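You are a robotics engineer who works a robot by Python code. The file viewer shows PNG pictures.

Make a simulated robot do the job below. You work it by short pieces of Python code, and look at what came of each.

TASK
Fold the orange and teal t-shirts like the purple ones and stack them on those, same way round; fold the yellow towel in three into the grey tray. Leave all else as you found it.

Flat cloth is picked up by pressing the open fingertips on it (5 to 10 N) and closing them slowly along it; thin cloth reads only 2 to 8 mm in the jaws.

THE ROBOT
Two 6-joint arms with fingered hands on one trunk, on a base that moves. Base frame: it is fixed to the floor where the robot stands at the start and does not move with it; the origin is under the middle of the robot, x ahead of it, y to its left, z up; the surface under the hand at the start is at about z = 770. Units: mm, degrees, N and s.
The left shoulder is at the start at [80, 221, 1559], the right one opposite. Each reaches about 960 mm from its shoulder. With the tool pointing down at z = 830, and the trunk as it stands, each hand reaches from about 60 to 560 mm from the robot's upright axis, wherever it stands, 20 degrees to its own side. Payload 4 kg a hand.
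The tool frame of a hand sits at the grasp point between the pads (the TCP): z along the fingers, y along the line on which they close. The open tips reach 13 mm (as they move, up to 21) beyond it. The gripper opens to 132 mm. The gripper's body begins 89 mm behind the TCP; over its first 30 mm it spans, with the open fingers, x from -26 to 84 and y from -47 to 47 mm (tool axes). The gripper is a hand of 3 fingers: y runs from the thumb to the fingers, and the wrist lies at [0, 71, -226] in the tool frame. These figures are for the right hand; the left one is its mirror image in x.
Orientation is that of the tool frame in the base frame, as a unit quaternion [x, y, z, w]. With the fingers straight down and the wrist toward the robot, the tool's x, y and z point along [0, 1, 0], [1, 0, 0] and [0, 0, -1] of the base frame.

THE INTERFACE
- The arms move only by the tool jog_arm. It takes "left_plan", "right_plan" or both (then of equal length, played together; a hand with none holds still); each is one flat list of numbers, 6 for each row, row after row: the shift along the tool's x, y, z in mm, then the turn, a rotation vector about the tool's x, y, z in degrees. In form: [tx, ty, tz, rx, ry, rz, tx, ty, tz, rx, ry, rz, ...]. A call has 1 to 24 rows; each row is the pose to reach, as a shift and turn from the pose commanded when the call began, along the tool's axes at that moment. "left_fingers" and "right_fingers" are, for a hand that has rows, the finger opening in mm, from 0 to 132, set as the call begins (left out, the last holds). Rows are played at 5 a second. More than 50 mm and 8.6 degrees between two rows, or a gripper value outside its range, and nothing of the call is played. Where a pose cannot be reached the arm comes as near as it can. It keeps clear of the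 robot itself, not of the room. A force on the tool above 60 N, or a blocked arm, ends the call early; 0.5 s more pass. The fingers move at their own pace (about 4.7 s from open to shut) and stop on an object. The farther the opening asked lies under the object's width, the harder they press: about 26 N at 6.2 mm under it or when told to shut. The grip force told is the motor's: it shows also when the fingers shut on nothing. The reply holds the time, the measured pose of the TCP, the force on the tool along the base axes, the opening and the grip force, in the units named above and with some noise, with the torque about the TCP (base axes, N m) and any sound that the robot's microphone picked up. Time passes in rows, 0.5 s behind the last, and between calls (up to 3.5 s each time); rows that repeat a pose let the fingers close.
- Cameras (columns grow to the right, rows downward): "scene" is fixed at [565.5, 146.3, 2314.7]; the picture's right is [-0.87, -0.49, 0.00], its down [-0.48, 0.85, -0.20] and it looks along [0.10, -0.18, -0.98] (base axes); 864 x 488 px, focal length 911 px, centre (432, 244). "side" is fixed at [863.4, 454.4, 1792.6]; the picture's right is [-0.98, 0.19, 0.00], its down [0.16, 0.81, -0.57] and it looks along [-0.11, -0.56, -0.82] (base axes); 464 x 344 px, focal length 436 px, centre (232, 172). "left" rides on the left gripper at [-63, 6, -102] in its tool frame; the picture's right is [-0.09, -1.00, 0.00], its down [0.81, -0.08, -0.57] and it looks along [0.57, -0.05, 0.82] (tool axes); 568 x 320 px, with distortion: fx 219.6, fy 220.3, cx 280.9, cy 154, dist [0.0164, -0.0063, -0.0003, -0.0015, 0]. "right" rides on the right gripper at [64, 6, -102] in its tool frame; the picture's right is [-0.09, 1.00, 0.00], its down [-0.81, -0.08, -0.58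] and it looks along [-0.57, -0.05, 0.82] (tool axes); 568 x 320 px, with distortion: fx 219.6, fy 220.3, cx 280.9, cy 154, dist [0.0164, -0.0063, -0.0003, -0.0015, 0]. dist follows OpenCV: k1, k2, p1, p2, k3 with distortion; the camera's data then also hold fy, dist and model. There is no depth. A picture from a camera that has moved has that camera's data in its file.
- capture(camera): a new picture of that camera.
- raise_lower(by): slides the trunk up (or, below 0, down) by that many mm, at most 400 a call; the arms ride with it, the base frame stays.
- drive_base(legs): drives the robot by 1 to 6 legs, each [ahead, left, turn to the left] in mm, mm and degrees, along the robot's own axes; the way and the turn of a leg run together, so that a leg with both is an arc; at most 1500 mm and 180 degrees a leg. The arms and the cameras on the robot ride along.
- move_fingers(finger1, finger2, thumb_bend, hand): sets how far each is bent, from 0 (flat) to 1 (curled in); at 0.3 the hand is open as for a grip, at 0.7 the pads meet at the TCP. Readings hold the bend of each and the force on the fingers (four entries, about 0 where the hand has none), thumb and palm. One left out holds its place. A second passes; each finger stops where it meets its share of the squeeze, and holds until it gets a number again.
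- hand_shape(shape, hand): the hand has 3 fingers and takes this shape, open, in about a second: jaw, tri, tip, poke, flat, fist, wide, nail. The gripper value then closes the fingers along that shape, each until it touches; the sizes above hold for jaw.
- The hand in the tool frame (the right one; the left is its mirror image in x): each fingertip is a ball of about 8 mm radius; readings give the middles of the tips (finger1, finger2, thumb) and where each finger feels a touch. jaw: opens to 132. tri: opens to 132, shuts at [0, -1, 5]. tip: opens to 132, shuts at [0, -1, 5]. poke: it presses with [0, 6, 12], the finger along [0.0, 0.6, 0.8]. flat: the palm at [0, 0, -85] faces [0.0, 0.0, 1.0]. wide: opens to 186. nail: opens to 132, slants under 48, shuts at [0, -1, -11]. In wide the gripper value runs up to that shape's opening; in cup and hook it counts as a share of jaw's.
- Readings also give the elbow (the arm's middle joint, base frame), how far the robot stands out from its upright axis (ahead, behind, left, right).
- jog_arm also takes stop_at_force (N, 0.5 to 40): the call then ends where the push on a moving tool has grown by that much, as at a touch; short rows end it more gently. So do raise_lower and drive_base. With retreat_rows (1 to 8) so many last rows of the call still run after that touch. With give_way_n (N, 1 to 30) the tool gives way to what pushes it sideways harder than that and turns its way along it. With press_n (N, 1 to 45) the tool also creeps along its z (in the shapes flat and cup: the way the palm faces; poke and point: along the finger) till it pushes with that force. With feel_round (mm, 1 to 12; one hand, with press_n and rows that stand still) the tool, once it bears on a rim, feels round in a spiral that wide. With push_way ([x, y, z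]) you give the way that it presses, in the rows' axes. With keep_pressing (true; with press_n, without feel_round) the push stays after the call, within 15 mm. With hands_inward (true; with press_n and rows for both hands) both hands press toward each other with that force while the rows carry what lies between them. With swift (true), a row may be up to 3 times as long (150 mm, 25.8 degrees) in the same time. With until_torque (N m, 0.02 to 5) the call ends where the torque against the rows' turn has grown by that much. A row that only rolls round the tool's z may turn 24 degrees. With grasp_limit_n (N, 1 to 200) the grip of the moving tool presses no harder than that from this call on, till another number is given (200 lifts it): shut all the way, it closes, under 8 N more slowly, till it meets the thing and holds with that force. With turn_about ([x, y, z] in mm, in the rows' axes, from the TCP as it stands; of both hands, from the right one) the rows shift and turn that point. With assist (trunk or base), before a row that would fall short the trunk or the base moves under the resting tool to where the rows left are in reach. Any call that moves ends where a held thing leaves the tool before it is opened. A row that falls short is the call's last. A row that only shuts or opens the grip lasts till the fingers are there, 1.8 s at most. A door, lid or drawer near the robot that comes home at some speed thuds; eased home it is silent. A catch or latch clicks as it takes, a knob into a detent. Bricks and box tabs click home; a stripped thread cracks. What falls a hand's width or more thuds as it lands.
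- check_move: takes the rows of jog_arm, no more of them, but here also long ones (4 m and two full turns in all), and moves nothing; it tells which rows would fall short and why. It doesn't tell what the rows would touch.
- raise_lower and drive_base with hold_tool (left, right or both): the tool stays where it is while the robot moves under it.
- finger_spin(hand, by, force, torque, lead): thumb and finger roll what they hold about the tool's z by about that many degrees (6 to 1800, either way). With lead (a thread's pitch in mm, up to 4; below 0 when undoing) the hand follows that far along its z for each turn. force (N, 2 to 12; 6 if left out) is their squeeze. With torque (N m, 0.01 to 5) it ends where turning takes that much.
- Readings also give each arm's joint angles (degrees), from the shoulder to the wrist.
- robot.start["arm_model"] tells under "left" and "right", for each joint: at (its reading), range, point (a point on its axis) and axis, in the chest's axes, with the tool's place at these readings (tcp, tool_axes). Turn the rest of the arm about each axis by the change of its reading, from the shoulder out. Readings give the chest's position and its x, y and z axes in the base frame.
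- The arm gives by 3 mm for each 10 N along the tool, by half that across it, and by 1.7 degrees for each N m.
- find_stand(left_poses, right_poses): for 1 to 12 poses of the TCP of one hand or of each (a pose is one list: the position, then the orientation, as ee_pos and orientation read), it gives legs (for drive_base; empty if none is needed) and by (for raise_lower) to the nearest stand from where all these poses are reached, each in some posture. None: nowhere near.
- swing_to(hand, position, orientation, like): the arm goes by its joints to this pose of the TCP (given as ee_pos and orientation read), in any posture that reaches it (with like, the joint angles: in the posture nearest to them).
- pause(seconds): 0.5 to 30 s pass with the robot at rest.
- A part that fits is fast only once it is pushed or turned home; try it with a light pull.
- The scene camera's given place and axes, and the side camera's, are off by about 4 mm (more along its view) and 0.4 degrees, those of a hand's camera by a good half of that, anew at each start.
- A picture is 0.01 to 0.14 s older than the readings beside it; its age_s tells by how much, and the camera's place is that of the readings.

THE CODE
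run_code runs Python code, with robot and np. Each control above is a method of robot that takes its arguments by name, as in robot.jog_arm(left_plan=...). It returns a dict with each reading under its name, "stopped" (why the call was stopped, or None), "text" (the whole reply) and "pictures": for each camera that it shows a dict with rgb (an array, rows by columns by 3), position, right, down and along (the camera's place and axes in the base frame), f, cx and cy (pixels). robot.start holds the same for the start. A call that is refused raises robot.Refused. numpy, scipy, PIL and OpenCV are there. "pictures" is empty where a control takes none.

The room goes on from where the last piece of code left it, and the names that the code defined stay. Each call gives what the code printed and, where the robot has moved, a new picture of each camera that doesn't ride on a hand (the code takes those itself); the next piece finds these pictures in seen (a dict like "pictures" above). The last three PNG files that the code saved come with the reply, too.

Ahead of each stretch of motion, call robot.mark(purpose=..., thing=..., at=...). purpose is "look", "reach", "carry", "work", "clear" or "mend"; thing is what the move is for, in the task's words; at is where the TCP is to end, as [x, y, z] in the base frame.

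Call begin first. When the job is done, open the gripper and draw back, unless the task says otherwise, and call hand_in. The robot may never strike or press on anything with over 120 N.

Request:
begin()

```text
The code runs in /workdir/runs/start0.
time_s: 0.0
left_ee_pos: [600.1, 220.7, 941.8]
left_orientation: [0.707, 0.707, -0.001, -0.001]
left_ft_force: [0.0, 0.0, 0.0]
left_moment: [0.0, 0.0, 0.0]
left_finger_gap: 131.9
left_gripper_force: 0.0
left_shape: jaw
left_bend: [0.3, 0.3, 0.3]
left_finger forces: [0.0, 0.0, 0.0, 0.0, 0.0, 0.0]
left_fingertips: [[-12.6, 74.1, 4.6], [11.1, 73.7, 4.9], [0.1, -75.3, 4.5]]
left_joint angles: [0.0, 38.8, 0.0, 37.1, 0.0, -115.7, 0.0]
left_elbow: [344.0, 221.0, 1290.0]
right_ee_pos: [600.4, -220.9, 942.7]
right_orientation: [0.707, 0.707, 0.0, 0.0]
right_ft_force: [0.0, 0.0, 0.0]
right_moment: [0.0, 0.0, 0.0]
right_finger_gap: 131.9
right_gripper_force: 0.1
right_shape: jaw
right_bend: [0.3, 0.3, 0.3]
right_finger forces: [0.1, 0.1, 0.1, 0.0, 0.0, 0.1]
right_fingertips: [[12.6, 74.0, 5.5], [-11.7, 73.8, 5.6], [-0.1, -74.8, 3.4]]
right_joint angles: [0.0, 38.7, 0.0, 37.4, 0.0, -115.9, 0.0]
right_elbow: [344.0, -221.0, 1290.0]
trunk travel left (down, up): [-811.0, 29.0]
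robot x, y, heading: [2.0, 0.1, 0.1]
stands out: [730.0, 290.0, 290.0, 290.0]
chest position: [5.6, 0.0, 1558.5]
chest axes: [[1.0, 0.0, -0.0036], [0.0, 1.0, 0.0], [0.0036, 0.0, 1.0]]
at 0 s; pictures: scene, side
```

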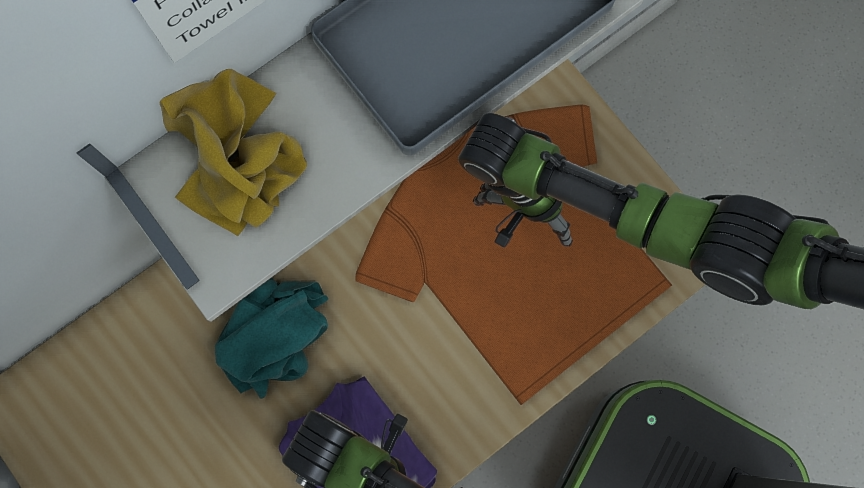

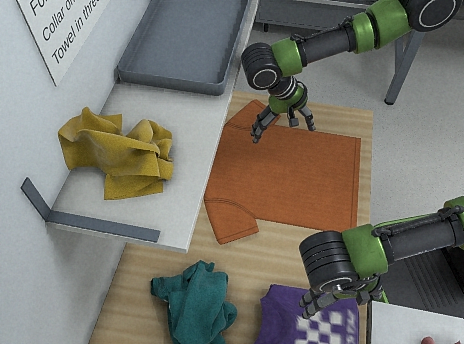

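```python
from PIL import Image
import cv2, json
print(robot.start.keys())
print(robot.start['arm_model'])
P={}
for c in ['scene','side','left','right']:
    r=robot.capture(camera=c)
    p=r['pictures'][c]; P[c]=p
    print(c,{k:v for k,v in p.items() if k!='rgb'})
def sv(img,name,s=1):
    im=Image.fromarray(np.ascontiguousarray(img))
    if s!=1: im=im.resize((int(im.width*s),int(im.height*s)),Image.LANCZOS)
    im.save(name)
sv(P['left']['rgb'],'l.png',2);sv(P['right']['rgb'],'r.png',2);sv(P['side']['rgb'],'s.png',3)
```

```text
dict_keys(['stopped', 'text', 'time_s', 'left_ee_pos', 'left_orientation', 'left_ft_force', 'left_moment', 'left_finger_gap', 'left_gripper_force', 'left_shape', 'left_bend', 'left_finger forces', 'left_fingertips', 'left_joint angles', 'left_elbow', 'right_ee_pos', 'right_orientation', 'right_ft_force', 'right_moment', 'right_finger_gap', 'right_gripper_force', 'right_shape', 'right_bend', 'right_finger forces', 'right_fingertips', 'right_joint angles', 'right_elbow', 'trunk travel left (down, up)', 'robot x, y, heading', 'stands out', 'chest position', 'chest axes', 'pictures', 'arm_model'])
{'left': {'at': [-0.01, 38.78, 0.0, 37.1, -0.01, -115.72, -0.02], 'range': [[-107.0, 107.0], [-66.0, 124.0], [0.0, 0.0], [2.0, 147.0], [-164.0, 164.0], [-115.0, 115.0], [-172.0, 172.0]], 'point': [[74.0, 220.9, 104.0], [74.4, 220.9, 0.4], [145.2, 220.8, -87.0], [339.8, 220.8, -267.2], [436.9, 220.8, -330.4], [662.7, 220.7, -386.3], [618.0, 220.8, -440.2]], 'axis': [[-0.0036, 0.0, 1.0], [-0.0002, -1.0, 0.0], [0.0, 0.0, 0.0], [-0.0002, -1.0, 0.0], [-0.9706, 0.0002, 0.2405], [-0.0002, -1.0, -0.0001], [0.638, -0.0002, 0.77]], 'slides': [False, False, False, False, False, False, False], 'tcp': [593.4, 220.7, -612.3], 'tool_axes': [[0.0005, 1.0, -0.0001], [1.0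, -0.0005, 0.0062], [0.0062, -0.0001, -1.0]]}, 'right': {'at': [0.0, 38.73, 0.0, 37.36, -0.01, -115.92, -0.01], 'range': [[-107.0, 107.0], [-66.0, 124.0], [0.0, 0.0], [2.0, 147.0], [-164.0, 164.0], [-115.0, 115.0], [-172.0, 172.0]], 'point': [[74.0, -220.8, 104.0], [74.4, -220.8, 0.4], [145.1, -220.8, -87.1], [339.6, -220.8, -267.4], [436.9, -220.8, -330.2], [662.8, -220.9, -385.4], [618.2, -220.9, -439.3]], 'axis': [[0.0036, 0.0, -1.0], [-0.0001, -1.0, 0.0], [0.0, 0.0, 0.0], [-0.0001, -1.0, 0.0], [0.9715, -0.0001, -0.237], [0.0, -1.0, 0.0002], [-0.6379, -0.0001, -0.7702]], 'slides': [False, False, False, False, False, False, False], 'tcp': [593.6, -220.9, -611.4], 'tool_axes': [[-0.0001, 1.0, -0.0001], [1.0, 0.0001, 0.0064], [0.0064, -0.0001, -1.0]]}}
scene {'position': array([ 565.5,  146.3, 2314.7]), 'right': array([-0.871 , -0.4913,  0.    ]), 'down': array([-0.481 ,  0.8527, -0.204 ]), 'along': array([ 0.1002, -0.1776, -0.979 ]), 'f': 910.6, 'cx': 432.0, 'cy': 244.0, 'age_s': 0.085}
side {'position': array([ 863.4,  454.4, 1792.6]), 'right': array([-0.9814,  0.1919,  0.    ]), 'down': array([ 0.1576,  0.8058, -0.5709]), 'along': array([-0.1096, -0.5603, -0.821 ]), 'f': 436.4, 'cx': 232.0, 'cy': 172.0, 'age_s': 0.091}
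left {'position': array([ 606.9,  157.2, 1044.1]), 'right': array([-0.9957, -0.0923,  0.0023]), 'down': array([-0.0742,  0.815 ,  0.5747]), 'along': array([-0.0549,  0.5721, -0.8184]), 'f': 219.6, 'cx': 280.9, 'cy': 154.0, 'fy': 220.3, 'dist': array([ 0.0164, -0.0063, -0.0003, -0.0015,  0.    ]), 'model': 'radial', 'age_s': 0.103}
right {'position': array([ 606.5, -157.3, 1045.6]), 'right': array([ 0.9957, -0.0926, -0.002 ]), 'down': array([-0.0745, -0.8142,  0.5757]), 'along': array([-0.055 , -0.5731, -0.8176]), 'f': 219.6, 'cx': 280.9, 'cy': 154.0, 'fy': 220.3, 'dist': array([ 0.0164, -0.0063, -0.0003, -0.0015,  0.    ]), 'model': 'radial', 'age_s': 0.075}
at 0 s; pictures: l.png, r.png, s.png
```

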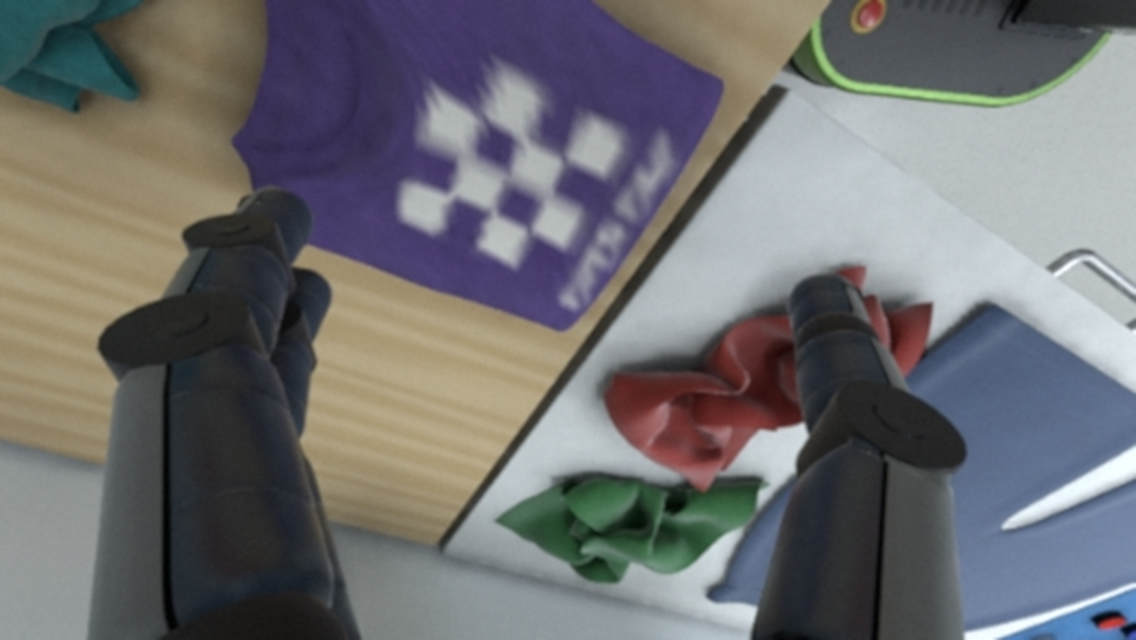

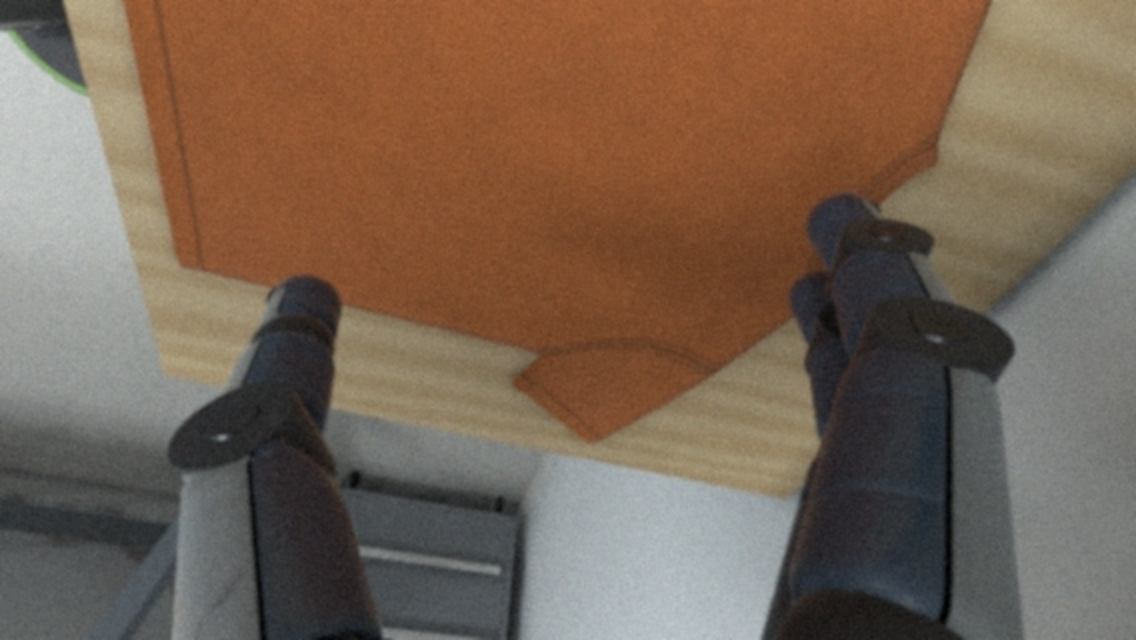

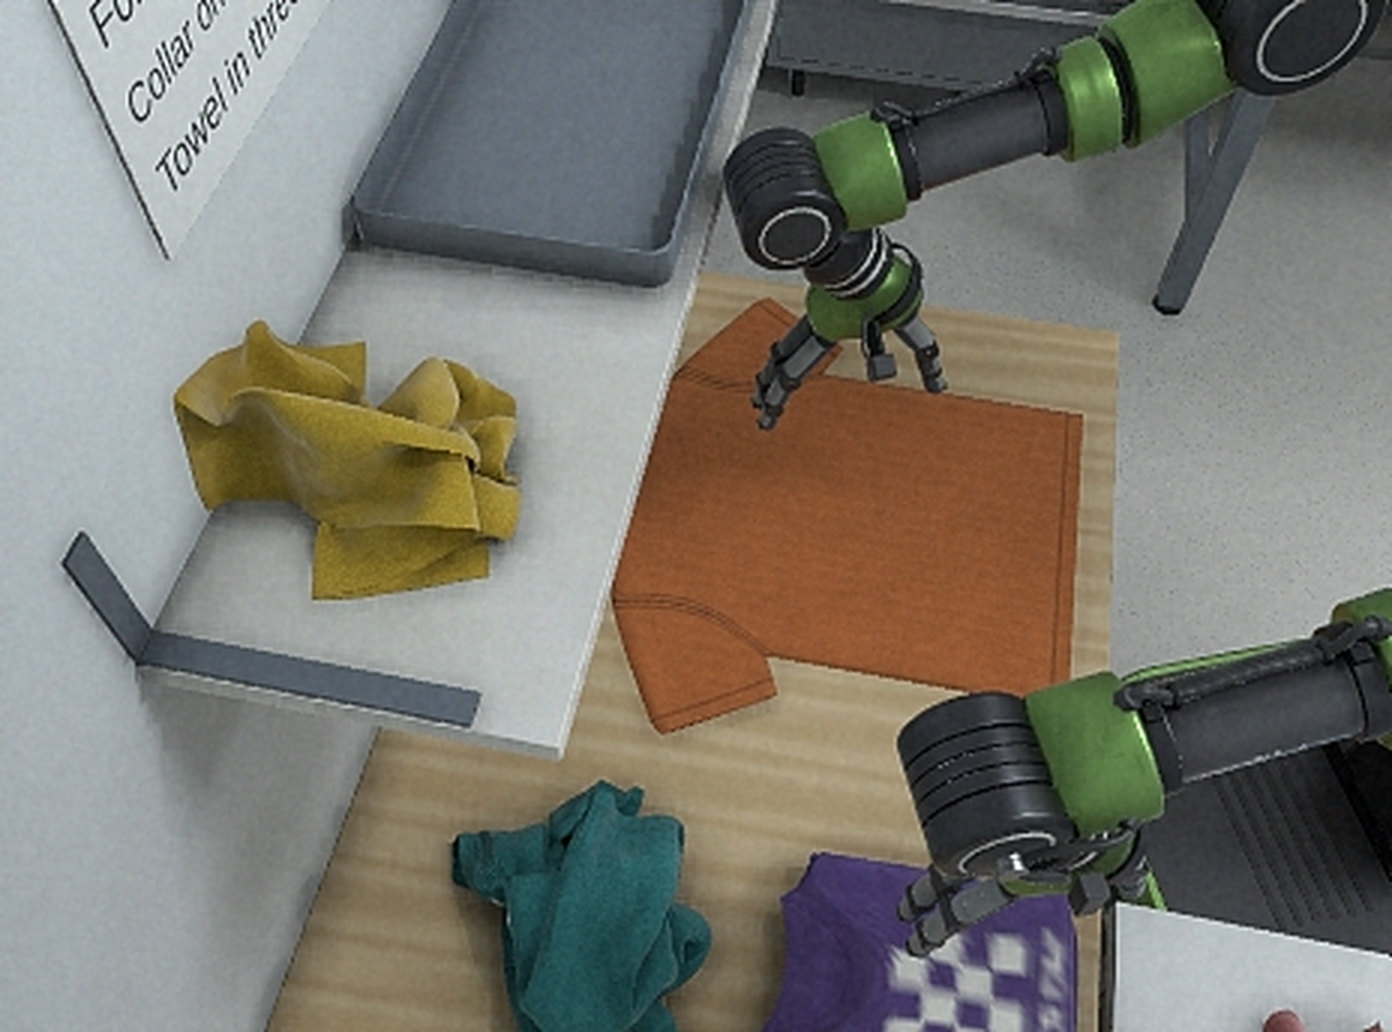

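```python
from scipy.spatial.transform import Rotation as Rot
from PIL import ImageDraw
def proj(p,X):
    X=np.asarray(X,float); d=X-p['position']
    x=d@p['right'];y=d@p['down'];z=d@p['along']
    a=x/z;b=y/z
    if 'dist' in p:
        k1,k2,p1,p2,k3=p['dist'];r2=a*a+b*b
        rad=1+k1*r2+k2*r2**2+k3*r2**3
        a2=a*rad+2*p1*a*b+p2*(r2+2*a*a);b2=b*rad+p1*(r2+2*b*b)+2*p2*a*b
        bad=(r2>3.5); a=np.where(bad,1e3,a2);b=np.where(bad,1e3,b2)
    u=p['f']*a+p['cx'];v=p.get('fy',p['f'])*b+p['cy']
    u=np.where(z>1,u,-1e4)
    return np.stack([u,v],-1)
def ray(p,u,v):
    if 'dist' in p:
        K=np.array([[p['f'],0,p['cx']],[0,p['fy'],p['cy']],[0,0,1]])
        a,b=cv2.undistortPoints(np.array([[[u,v]]],float),K,np.array(p['dist']))[0,0]
    else: a=(u-p['cx'])/p['f'];b=(v-p['cy'])/p['f']
    d=a*p['right']+b*p['down']+p['along']
    return d/np.linalg.norm(d)
def onz(p,u,v,z):
    d=ray(p,u,v);t=(z-p['position'][2])/d[2]
    return p['position']+t*d
def tri(*obs):
    A=np.zeros((3,3));b=np.zeros(3)
    for p,u,v in obs:
        d=ray(p,u,v);M=np.eye(3)-np.outer(d,d);A+=M;b+=M@p['position']
    X=np.linalg.solve(A,b)
    return X.round(1),[round(float(np.linalg.norm(np.cross(ray(p,u,v),X-p['position']))),1) for p,u,v in obs]
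def ortho(p,z,xr=(250,1150),yr=(-650,750),s=1.0,grid=100,name=None,pts=None,gain=1):
    # up = +x, left = +y
    xs=np.arange(xr[1],xr[0],-1/s);ys=np.arange(yr[1],yr[0],-1/s)
    X,Y=np.meshgrid(xs,ys,indexing='ij')
    uv=proj(p,np.stack([X,Y,np.full_like(X,z)],-1)).astype(np.float32)
    im=cv2.remap(np.ascontiguousarray(p['rgb']),uv[...,0],uv[...,1],cv2.INTER_CUBIC)
    if gain!=1: im=np.clip(im.astype(float)*gain,0,255).astype(np.uint8)
    I=Image.fromarray(im);D=ImageDraw.Draw(I,'RGBA')
    if grid:
        for x in range(int(np.ceil(xr[0]/grid))*grid,xr[1]+1,grid):
            r=(xr[1]-x)*s;D.line([(0,r),(I.width,r)],fill=(255,255,255,70));D.text((2,r+1),str(x),fill=(255,255,0,255))
        for y in range(int(np.ceil(yr[0]/grid))*grid,yr[1]+1,grid):
            c=(yr[1]-y)*s;D.line([(c,0),(c,I.height)],fill=(255,255,255,70));D.text((c+2,2),str(y),fill=(255,255,0,255))
    if pts is not None:
        for q in pts:
            c=(yr[1]-q[1])*s;r=(xr[1]-q[0])*s;D.ellipse([c-3,r-3,c+3,r+3],outline=(0,255,0,255))
    if name:I.save(name)
    return I
P0=dict(P)
ortho(P['scene'],770,name='a.png');ortho(P['side'],770,name='b.png');ortho(P['left'],770,xr=(-100,1100),yr=(0,1100),name='c.png')
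S=P['scene'];Sd=P['side']
print('shelf front-left',tri((S,211,320),(Sd,559/3,746/3)))
print('bracket back',tri((S,112,172),(Sd,146/3,645/3)))
print('sign corner',tri((S,174,61),(Sd,168/3,257/3)))
print('tray corner',tri((S,408,152),(Sd,668/3,253/3)))
print('tray corner back',tri((S,311,28),(Sd,353/3,207/3)))
print('hem L',tri((S,521,404),(Sd,1068/3,703/3)))
print('hem R',tri((S,671,284),(Sd,1083/3,415/3),(P['right'],180/2,265/2)))
print('sleeve L',tri((S,356,279),(Sd,663/3,734/3)))
print('sleeve R',tri((S,589,104),(Sd,768/3,298/3),(P['right'],594/2,442/2)))
print('purple corner',tri((S,436,473),(P['left'],722/2,82/2)))
```

```text
shelf front-left (array([ 876.7,  160.6, 1175.1]), [0.7, 0.7])
bracket back (array([1087.5,   61.3, 1179.6]), [1.7, 1.7])
sign corner (array([1033.7,  -75.4, 1322.5]), [1.0, 1.0])
tray corner (array([ 763.9, -142.7, 1211.4]), [0.7, 0.7])
tray corner back (array([ 957.6, -227.6, 1208.3]), [0.3, 0.3])
hem L (array([464.7,  32.5, 813.8]), [2.6, 2.6])
hem R (array([ 333.7, -276.5,  785.6]), [6.1, 3.8, 5.8])
sleeve L (array([801.1, -12.2, 802.4]), [1.2, 1.2])
sleeve R (array([ 603.7, -485.5,  792.6]), [0.4, 2.1, 1.9])
purple corner (array([527.9, 190.1, 807.9]), [7.1, 7.1])
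at 0 s; pictures: a.png, b.png, c.png
```

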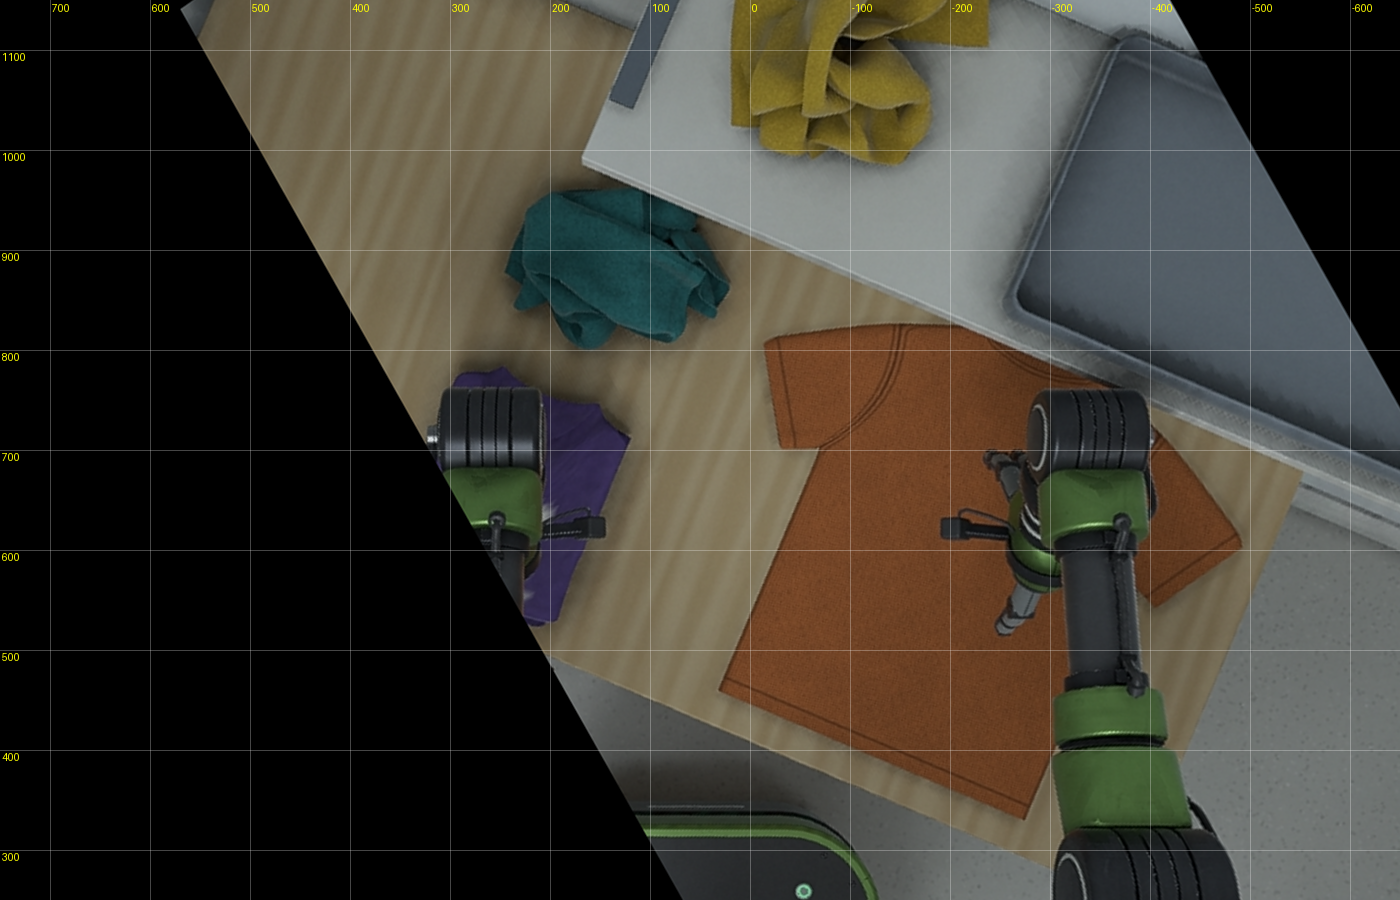

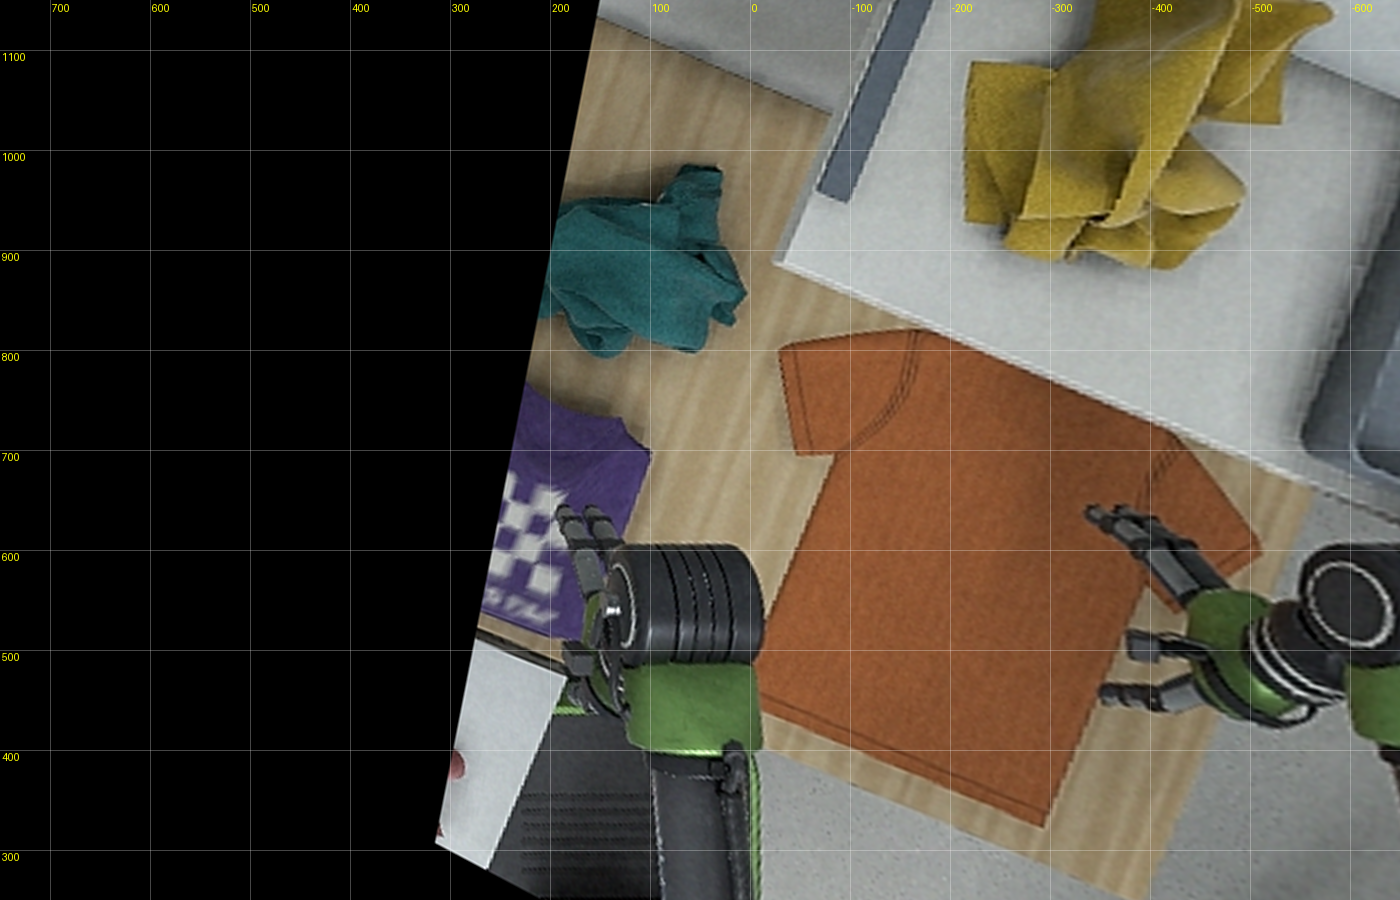

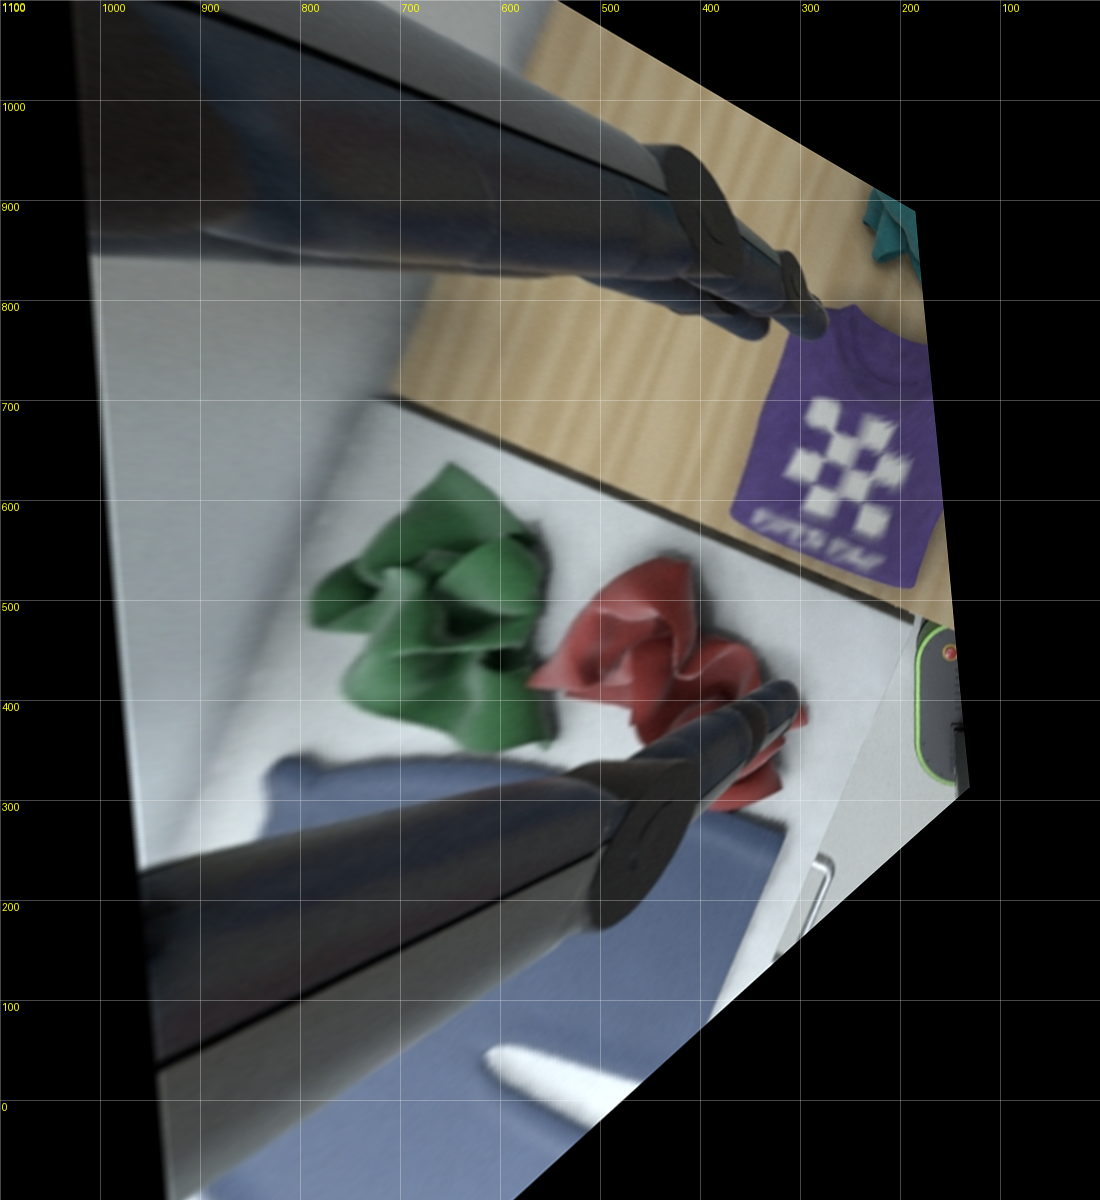

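```python
a=onz(S,455,486,770);b=onz(S,640,340,770);print(a,b,np.degrees(np.arctan2((a-b)[0],(a-b)[1])))
a=onz(S,211,320,1170);b=onz(S,400,186,1170);print(a,b,np.degrees(np.arctan2((a-b)[0],(a-b)[1])))
TH=np.radians(-23.0)
RB=np.array([[np.cos(TH),-np.sin(TH),0],[np.sin(TH),np.cos(TH),0],[0,0,1]]) # table->base
def T2B(X): return np.asarray(X,float)@RB.T
def B2T(X): return np.asarray(X,float)@RB
def camT(p):
    q=dict(p)
    for k in ['position','right','down','along']: q[k]=B2T(p[k])
    return q
T0={k:camT(v) for k,v in P0.items()}
ortho(T0['scene'],772,xr=(250,1050),yr=(-400,800),name='a.png',s=1.2)
ortho(T0['left'],795,xr=(330,700),yr=(330,650),name='b.png',s=3,grid=50)
ortho(T0['right'],772,xr=(330,1000),yr=(-400,300),name='c.png',s=1.4,grid=50)
```

```text
[491.30136786 201.02344661 770.        ] [ 334.7399502  -162.37123014  770.        ] 23.307839171811143
[ 877.46190932  161.01599453 1170.        ] [ 756.80978661 -108.05279822 1170.        ] 24.15176129303853
at 0 s; pictures: a.png, b.png, c.png
```

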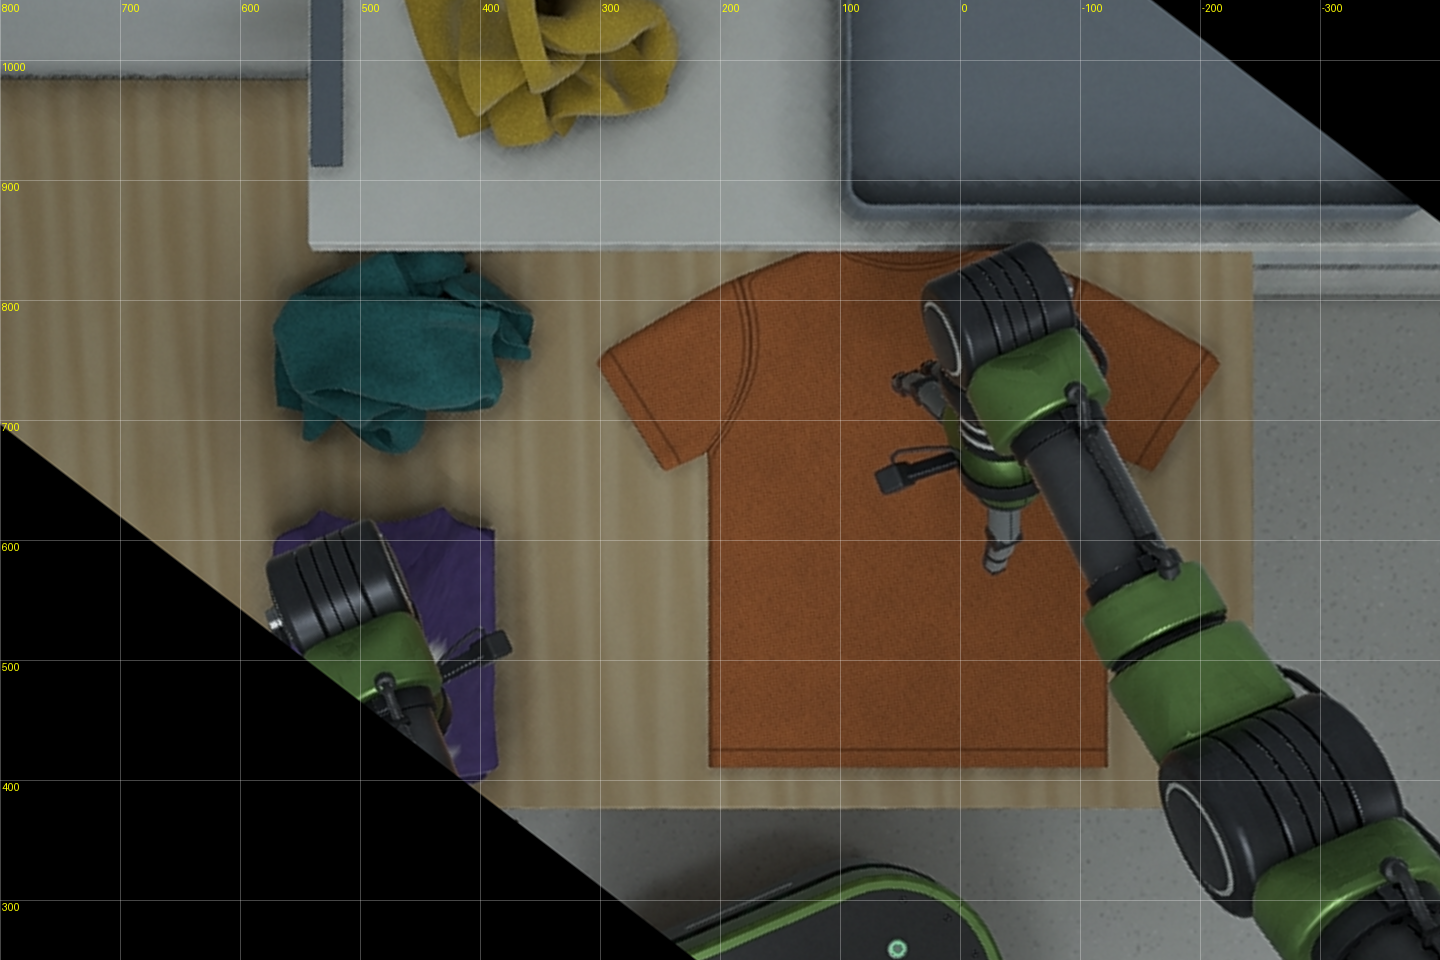

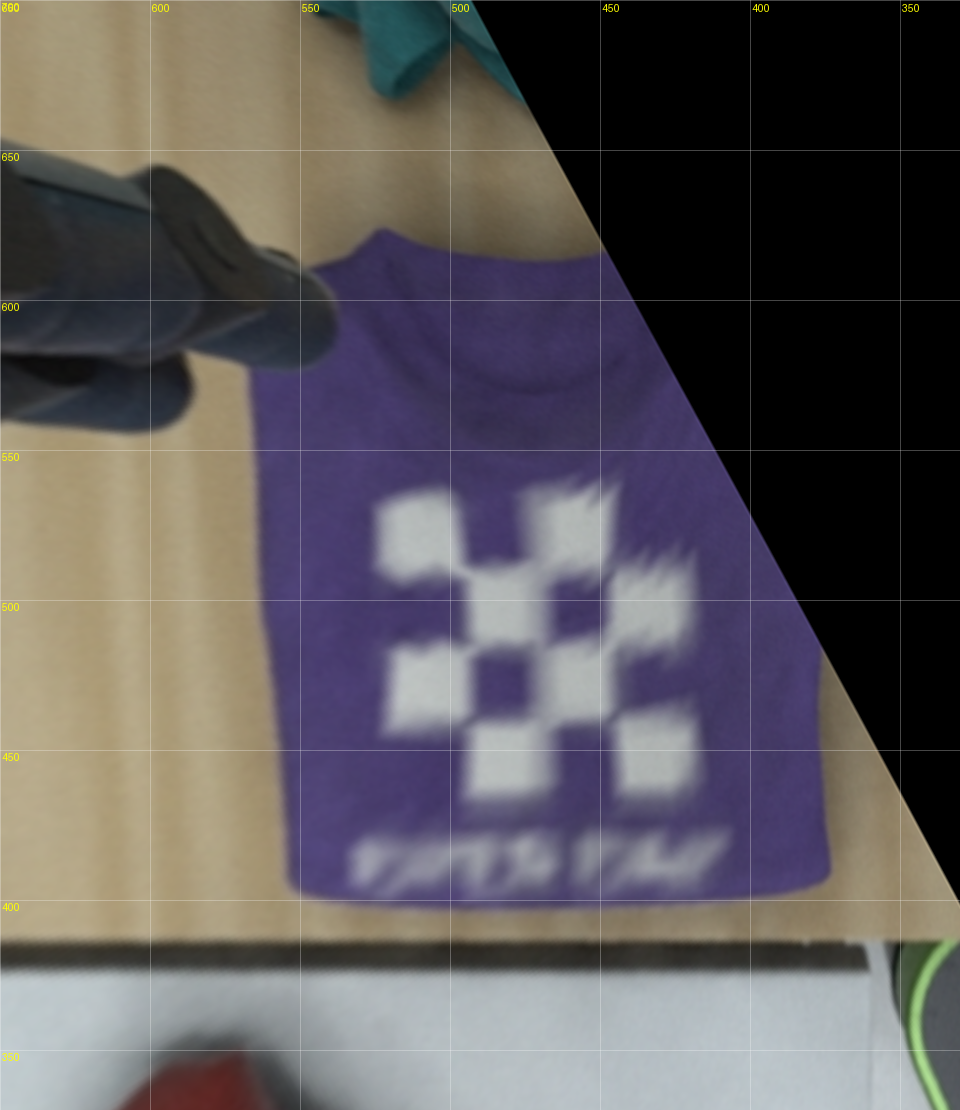

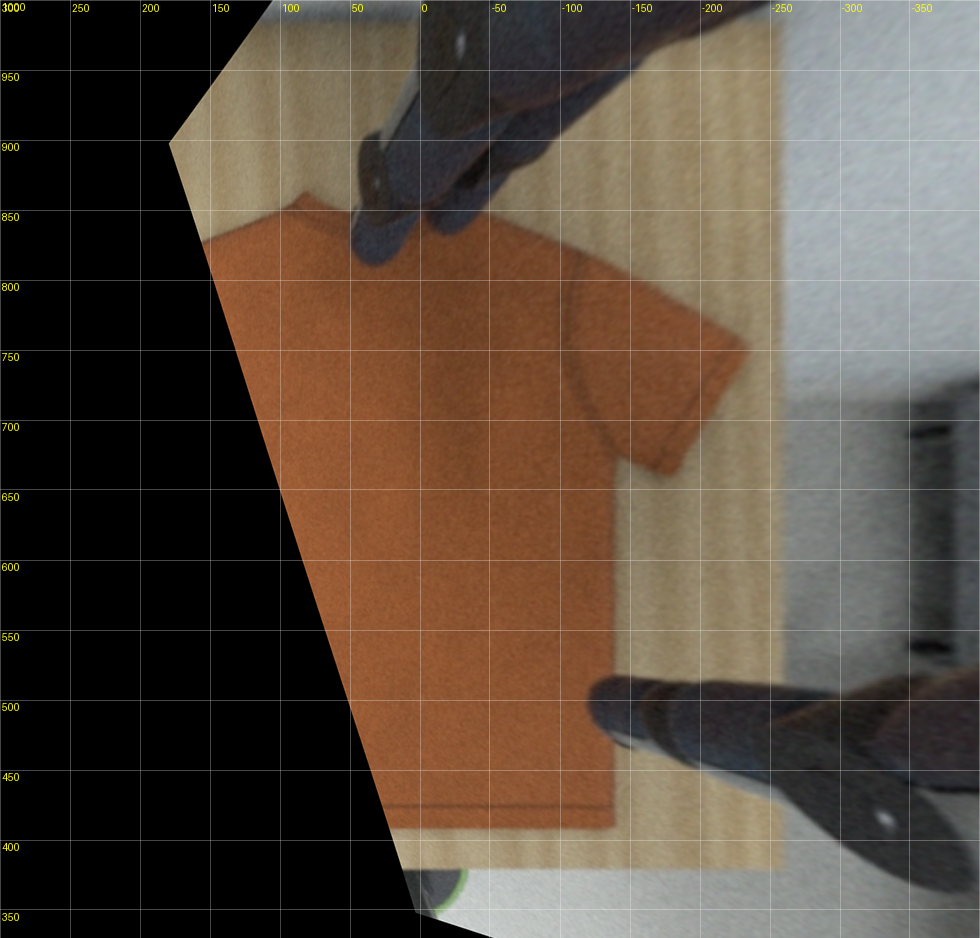

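```python
from scipy.optimize import least_squares
AM=robot.start['arm_model']
LAST={'r':robot.start}
def st(): return LAST['r']
def rodr(a,t):
    K=np.array([[0,-a[2],a[1]],[a[2],0,-a[0]],[-a[1],a[0],0]]);return np.eye(3)+np.sin(t)*K+(1-np.cos(t))*K@K
JI=[0,1,3,4,5,6]
MOD={}
for h in AM:
    m=AM[h];ax=np.array(m['axis'],float)[JI];ax/=np.linalg.norm(ax,axis=1)[:,None]
    MOD[h]=dict(ax=ax,pt=np.array(m['point'])[JI],q0=np.array(m['at'])[JI],rg=np.array(m['range'])[JI],tcp=np.array(m['tcp']),R=Rot.from_matrix(np.array(m['tool_axes']).T).as_matrix())
def fkc(h,q):
    m=MOD[h];R=np.eye(3);t=np.zeros(3);pts=[];axs=[]
    for i in range(6):
        pts.append(R@m['pt'][i]+t);axs.append(R@m['ax'][i])
        Ri=rodr(m['ax'][i],np.radians(q[i]-m['q0'][i]));ti=m['pt'][i]-Ri@m['pt'][i]
        t=R@ti+t;R=R@Ri
    return R@m['tcp']+t,R@m['R'],np.array(pts),np.array(axs)
def chestT(r=None):
    r=r or st();return B2T(r['chest position']),RB.T@np.array(r['chest axes']).T
def chest_at(u,v,z,yaw=0): return np.array([u,v,z],float),Rot.from_euler('z',yaw,degrees=True).as_matrix()
def fk(h,q,ch=None):
    c,C=ch or chestT();p,R,pts,axs=fkc(h,q);return c+C@p,C@R,pts@C.T+c,axs@C.T
def ik(h,p,R,q0,ch=None,it=60):
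    ch=ch or chestT();q=np.array(q0,float);rg=MOD[h]['rg']
    for k in range(it):
        pp,RR,pts,axs=fk(h,q,ch)
        e=np.r_[p-pp,200*Rot.from_matrix(R@RR.T).as_rotvec()]
        if np.linalg.norm(e)<0.3:break
        J=np.vstack([np.cross(axs,pp-pts).T,200*axs.T])
        dq=np.degrees(J.T@np.linalg.solve(J@J.T+25*np.eye(6),e));mx=np.abs(dq).max()
        if mx>15:dq*=15/mx
        q=np.clip(q+dq,rg[:,0],rg[:,1])
    return q,float(np.linalg.norm(e))
def ikall(h,p,R,ch=None):
    out=[]
    for j5 in (-130,-50,50,130):
      for j6 in (-70,70):
        for j7 in (-110,0,110):
            q,e=ik(h,p,R,[0,20,60,j5,j6,j7],ch)
            if e<1 and not any(np.abs(q-o).max()<3 for o in out):out.append(q)
    return out
def curq(h): return np.array(st()[h+'_joint angles'])[JI]
def curT(h):
    r=st();return B2T(r[h+'_ee_pos']),RB.T@Rot.from_quat(r[h+'_orientation']).as_matrix()
def ori(yaw,tilt=0,tdir=0):
    # yaw: heading of tool y (thumb->fingers) in table frame; tool z leans by tilt toward heading tdir
    y=np.array([np.cos(np.radians(yaw)),np.sin(np.radians(yaw)),0]);z=np.array([0,0,-1.]);R=np.c_[np.cross(y,z),y,z]
    d=np.array([np.cos(np.radians(tdir)),np.sin(np.radians(tdir)),0])
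    return rodr(np.cross(z,d),np.radians(tilt))@R
for h in AM: print(fk(h,curq(h))[0],curT(h)[0]); print(fk(h,curq(h))[2].round())
tips={}
for h in AM:
    p,R=curT(h);tips[h]=[p+R@np.array(t) for t in st()[h+'_fingertips']]
for c,box in (('scene',(440,140,620,270)),('side',(230,80,340,160))):
    im=Image.fromarray(T0[c]['rgb']).crop(box);s=7;im=im.resize((im.width*s,im.height*s),Image.LANCZOS);D=ImageDraw.Draw(im)
    for t in tips['right']:
        u,v=proj(T0[c],t);print(c,u,v);u=(u+.5-box[0])*s;v=(v+.5-box[1])*s;D.ellipse([u-4,v-4,u+4,v+4],outline='red')
    im.save(c+'.png')
ortho(T0['side'],772,xr=(250,1050),yr=(-400,800),name='a.png',s=1.2)
ch=chest_at(30,20,1400)
for h,pos in (('left',(440,195,775)),('left',(720,260,775)),('right',(440,195,775)),('right',(720,-190,775)),('left',(820,120,775))):
  for yaw in (0,90,180,-90):
    print(h,pos,yaw,[q.round().tolist() for q in ikall(h,np.array(pos,float),ori(yaw),ch)])
```

```text
[463.35749894 436.53102105 944.21974874] [466.1606025  437.63317136 941.8       ]
[[ -13.  235. 1662.]
 [ -13.  235. 1559.]
 [ 231.  338. 1290.]
 [ 320.  376. 1227.]
 [ 528.  464. 1170.]
 [ 486.  446. 1116.]]
[635.84143299  29.94920696 944.8444189 ] [638.9836203   31.25544742 942.7       ]
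[[ 160. -172. 1662.]
 [ 160. -172. 1559.]
 [ 403.  -69. 1290.]
 [ 492.  -31. 1227.]
 [ 700.   57. 1171.]
 [ 659.   40. 1117.]]
scene 482.804913776069 196.79582156347544
scene 490.3787000538346 183.7919627826456
scene 571.2063194509315 235.3172328361171
side 255.25446558261118 141.91435891197085
side 253.20723736997536 134.58493238329226
side 310.9532330067649 128.85866909651602
left (440, 195, 775) 0 []
left (440, 195, 775) 90 [[4.0, -7.0, 99.0, 40.0, -95.0, 88.0], [4.0, -7.0, 99.0, -140.0, 95.0, -92.0]]
left (440, 195, 775) 180 [[-10.0, -17.0, 108.0, -8.0, -52.0, -167.0]]
left (440, 195, 775) -90 [[-19.0, -4.0, 96.0, -39.0, -104.0, -77.0], [-19.0, -4.0, 96.0, 141.0, 104.0, 103.0]]
left (720, 260, 775) 0 []
left (720, 260, 775) 90 []
left (720, 260, 775) 180 []
left (720, 260, 775) -90 []
right (440, 195, 775) 0 [[-44.0, 34.0, 44.0, 28.0, -107.0, 45.0], [-44.0, 34.0, 44.0, -152.0, 107.0, -135.0]]
right (440, 195, 775) 90 [[-54.0, 36.0, 40.0, -23.0, -109.0, -37.0], [-54.0, 36.0, 40.0, 157.0, 109.0, 143.0]]
right (440, 195, 775) 180 [[-56.0, 15.0, 73.0, -35.0, -68.0, -116.0], [-56.0, 15.0, 73.0, 145.0, 68.0, 64.0]]
right (440, 195, 775) -90 [[-44.0, 14.0, 75.0, 31.0, -62.0, 126.0], [-44.0, 14.0, 75.0, -149.0, 62.0, -54.0]]
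right (720, -190, 775) 0 []
right (720, -190, 775) 90 []
right (720, -190, 775) 180 []
right (720, -190, 775) -90 []
left (820, 120, 775) 0 []
left (820, 120, 775) 90 []
left (820, 120, 775) 180 []
left (820, 120, 775) -90 []
at 0 s; pictures: scene.png, side.png, a.png
```

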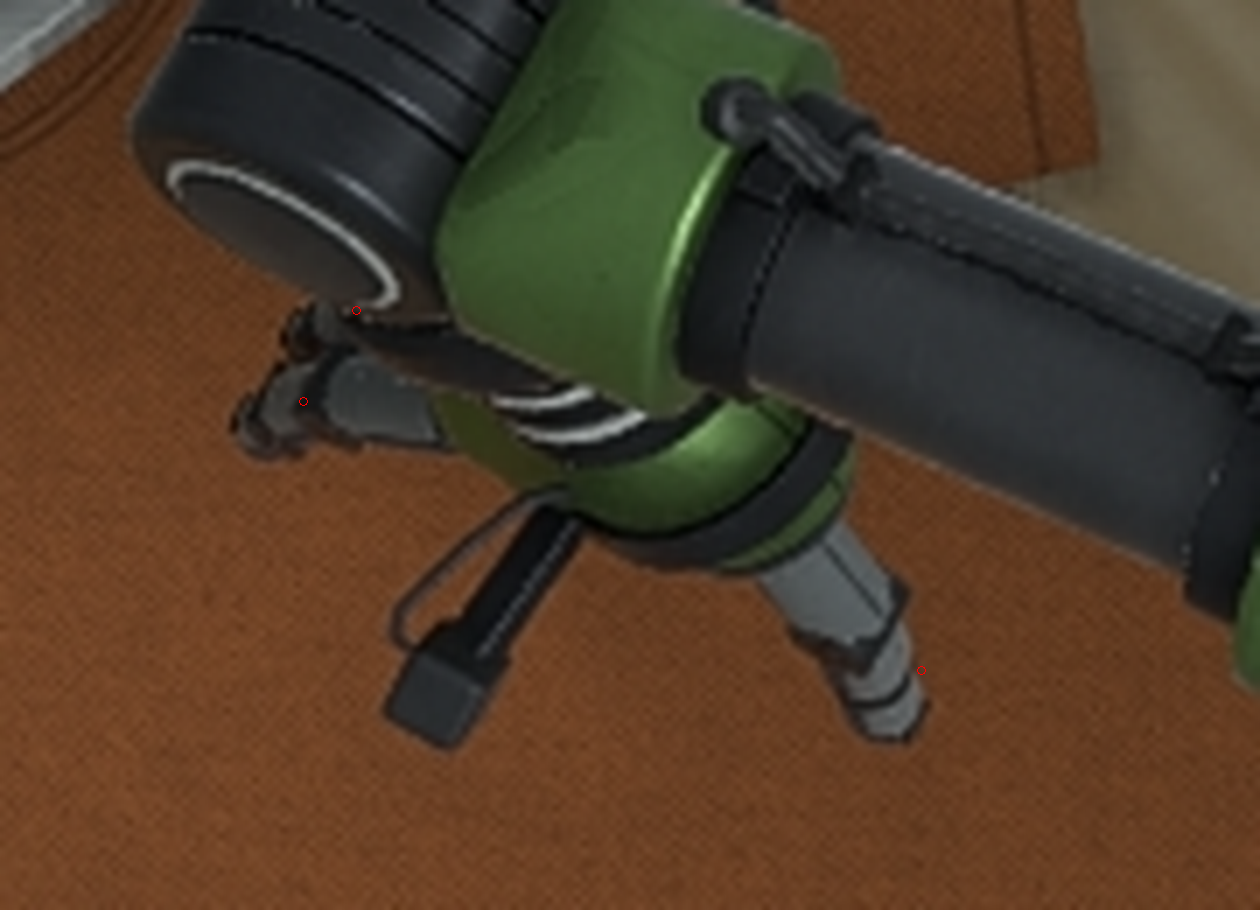

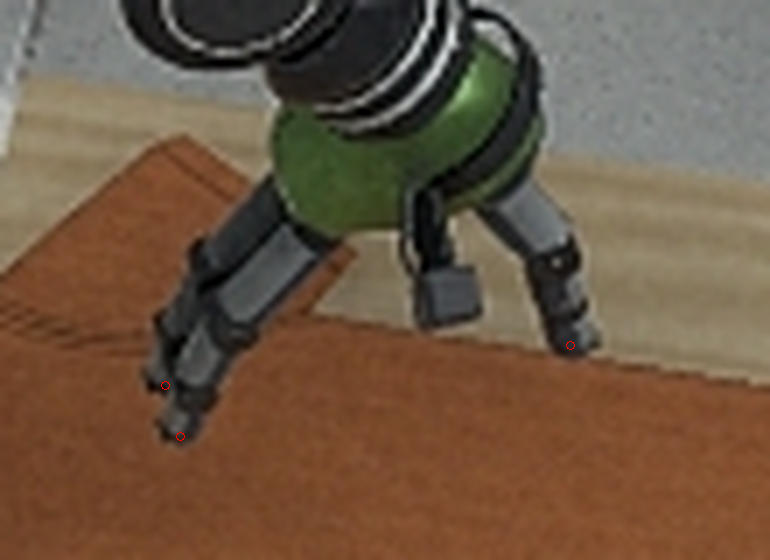

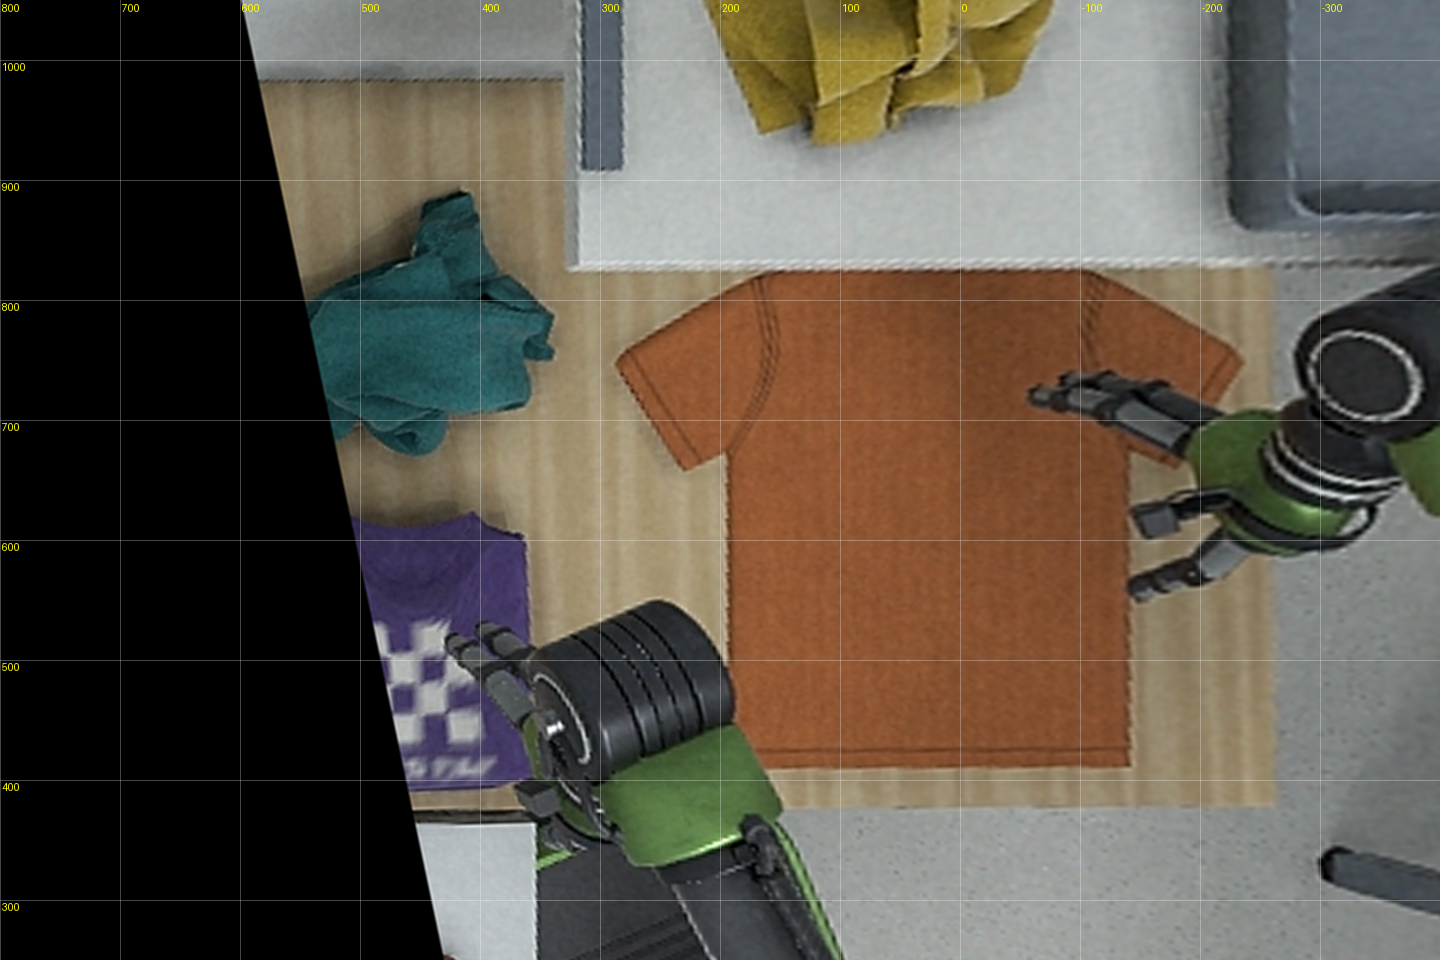

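```python
def fixscene(q):
    q=dict(q);Rc=Rot.from_rotvec([-15/1542,0,0]).as_matrix()
    for k in ['right','down','along']:q[k]=Rc@q[k]
    return q
def cT(p,name):
    q=camT(p);return fixscene(q) if name=='scene' else q
T0={k:cT(v,k) for k,v in P0.items()}
S=T0['scene'];Sd=T0['side']
print(onz(S,521,404,772),onz(S,671,284,772),onz(S,356,279,772),onz(S,589,104,772))
print('shelf front-left',tri((S,211,320),(Sd,559/3,746/3)))
print('bracket back',tri((S,112,172),(Sd,146/3,645/3)))
print('sign corner',tri((S,174,61),(Sd,168/3,257/3)))
print('tray corner',tri((S,408,152),(Sd,668/3,253/3)))
print('tray corner back',tri((S,311,28),(Sd,353/3,207/3)))
ims=[]
for z in (200,300):
    ims.append(np.hstack([np.array(ortho(P0[c],z,xr=(-300,450),yr=(-350,350),s=0.7)) for c in ('scene','side','left')]))
Image.fromarray(np.vstack(ims)).save('a.png')
ortho(S,1160,xr=(650,1050),yr=(-400,550),s=1.5,name='b.png')
```

```text
[411.17414511 193.16696964 772.        ] [ 412.46860382 -138.88913485  772.        ] [749.10162888 285.51337535 772.        ] [ 750.60888961 -235.79805262  772.        ]
shelf front-left (array([ 748.8,  481.5, 1154.3]), [0.5, 0.5])
bracket back (array([ 987. ,  472.5, 1159.9]), [0.3, 0.3])
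sign corner (array([ 988.1,  324.8, 1311.5]), [0.2, 0.2])
tray corner (array([ 762.5,  153.7, 1198.3]), [0.3, 0.3])
tray corner back (array([ 978. ,  151.1, 1194.8]), [0.2, 0.2])
at 0 s; pictures: a.png, b.png
```

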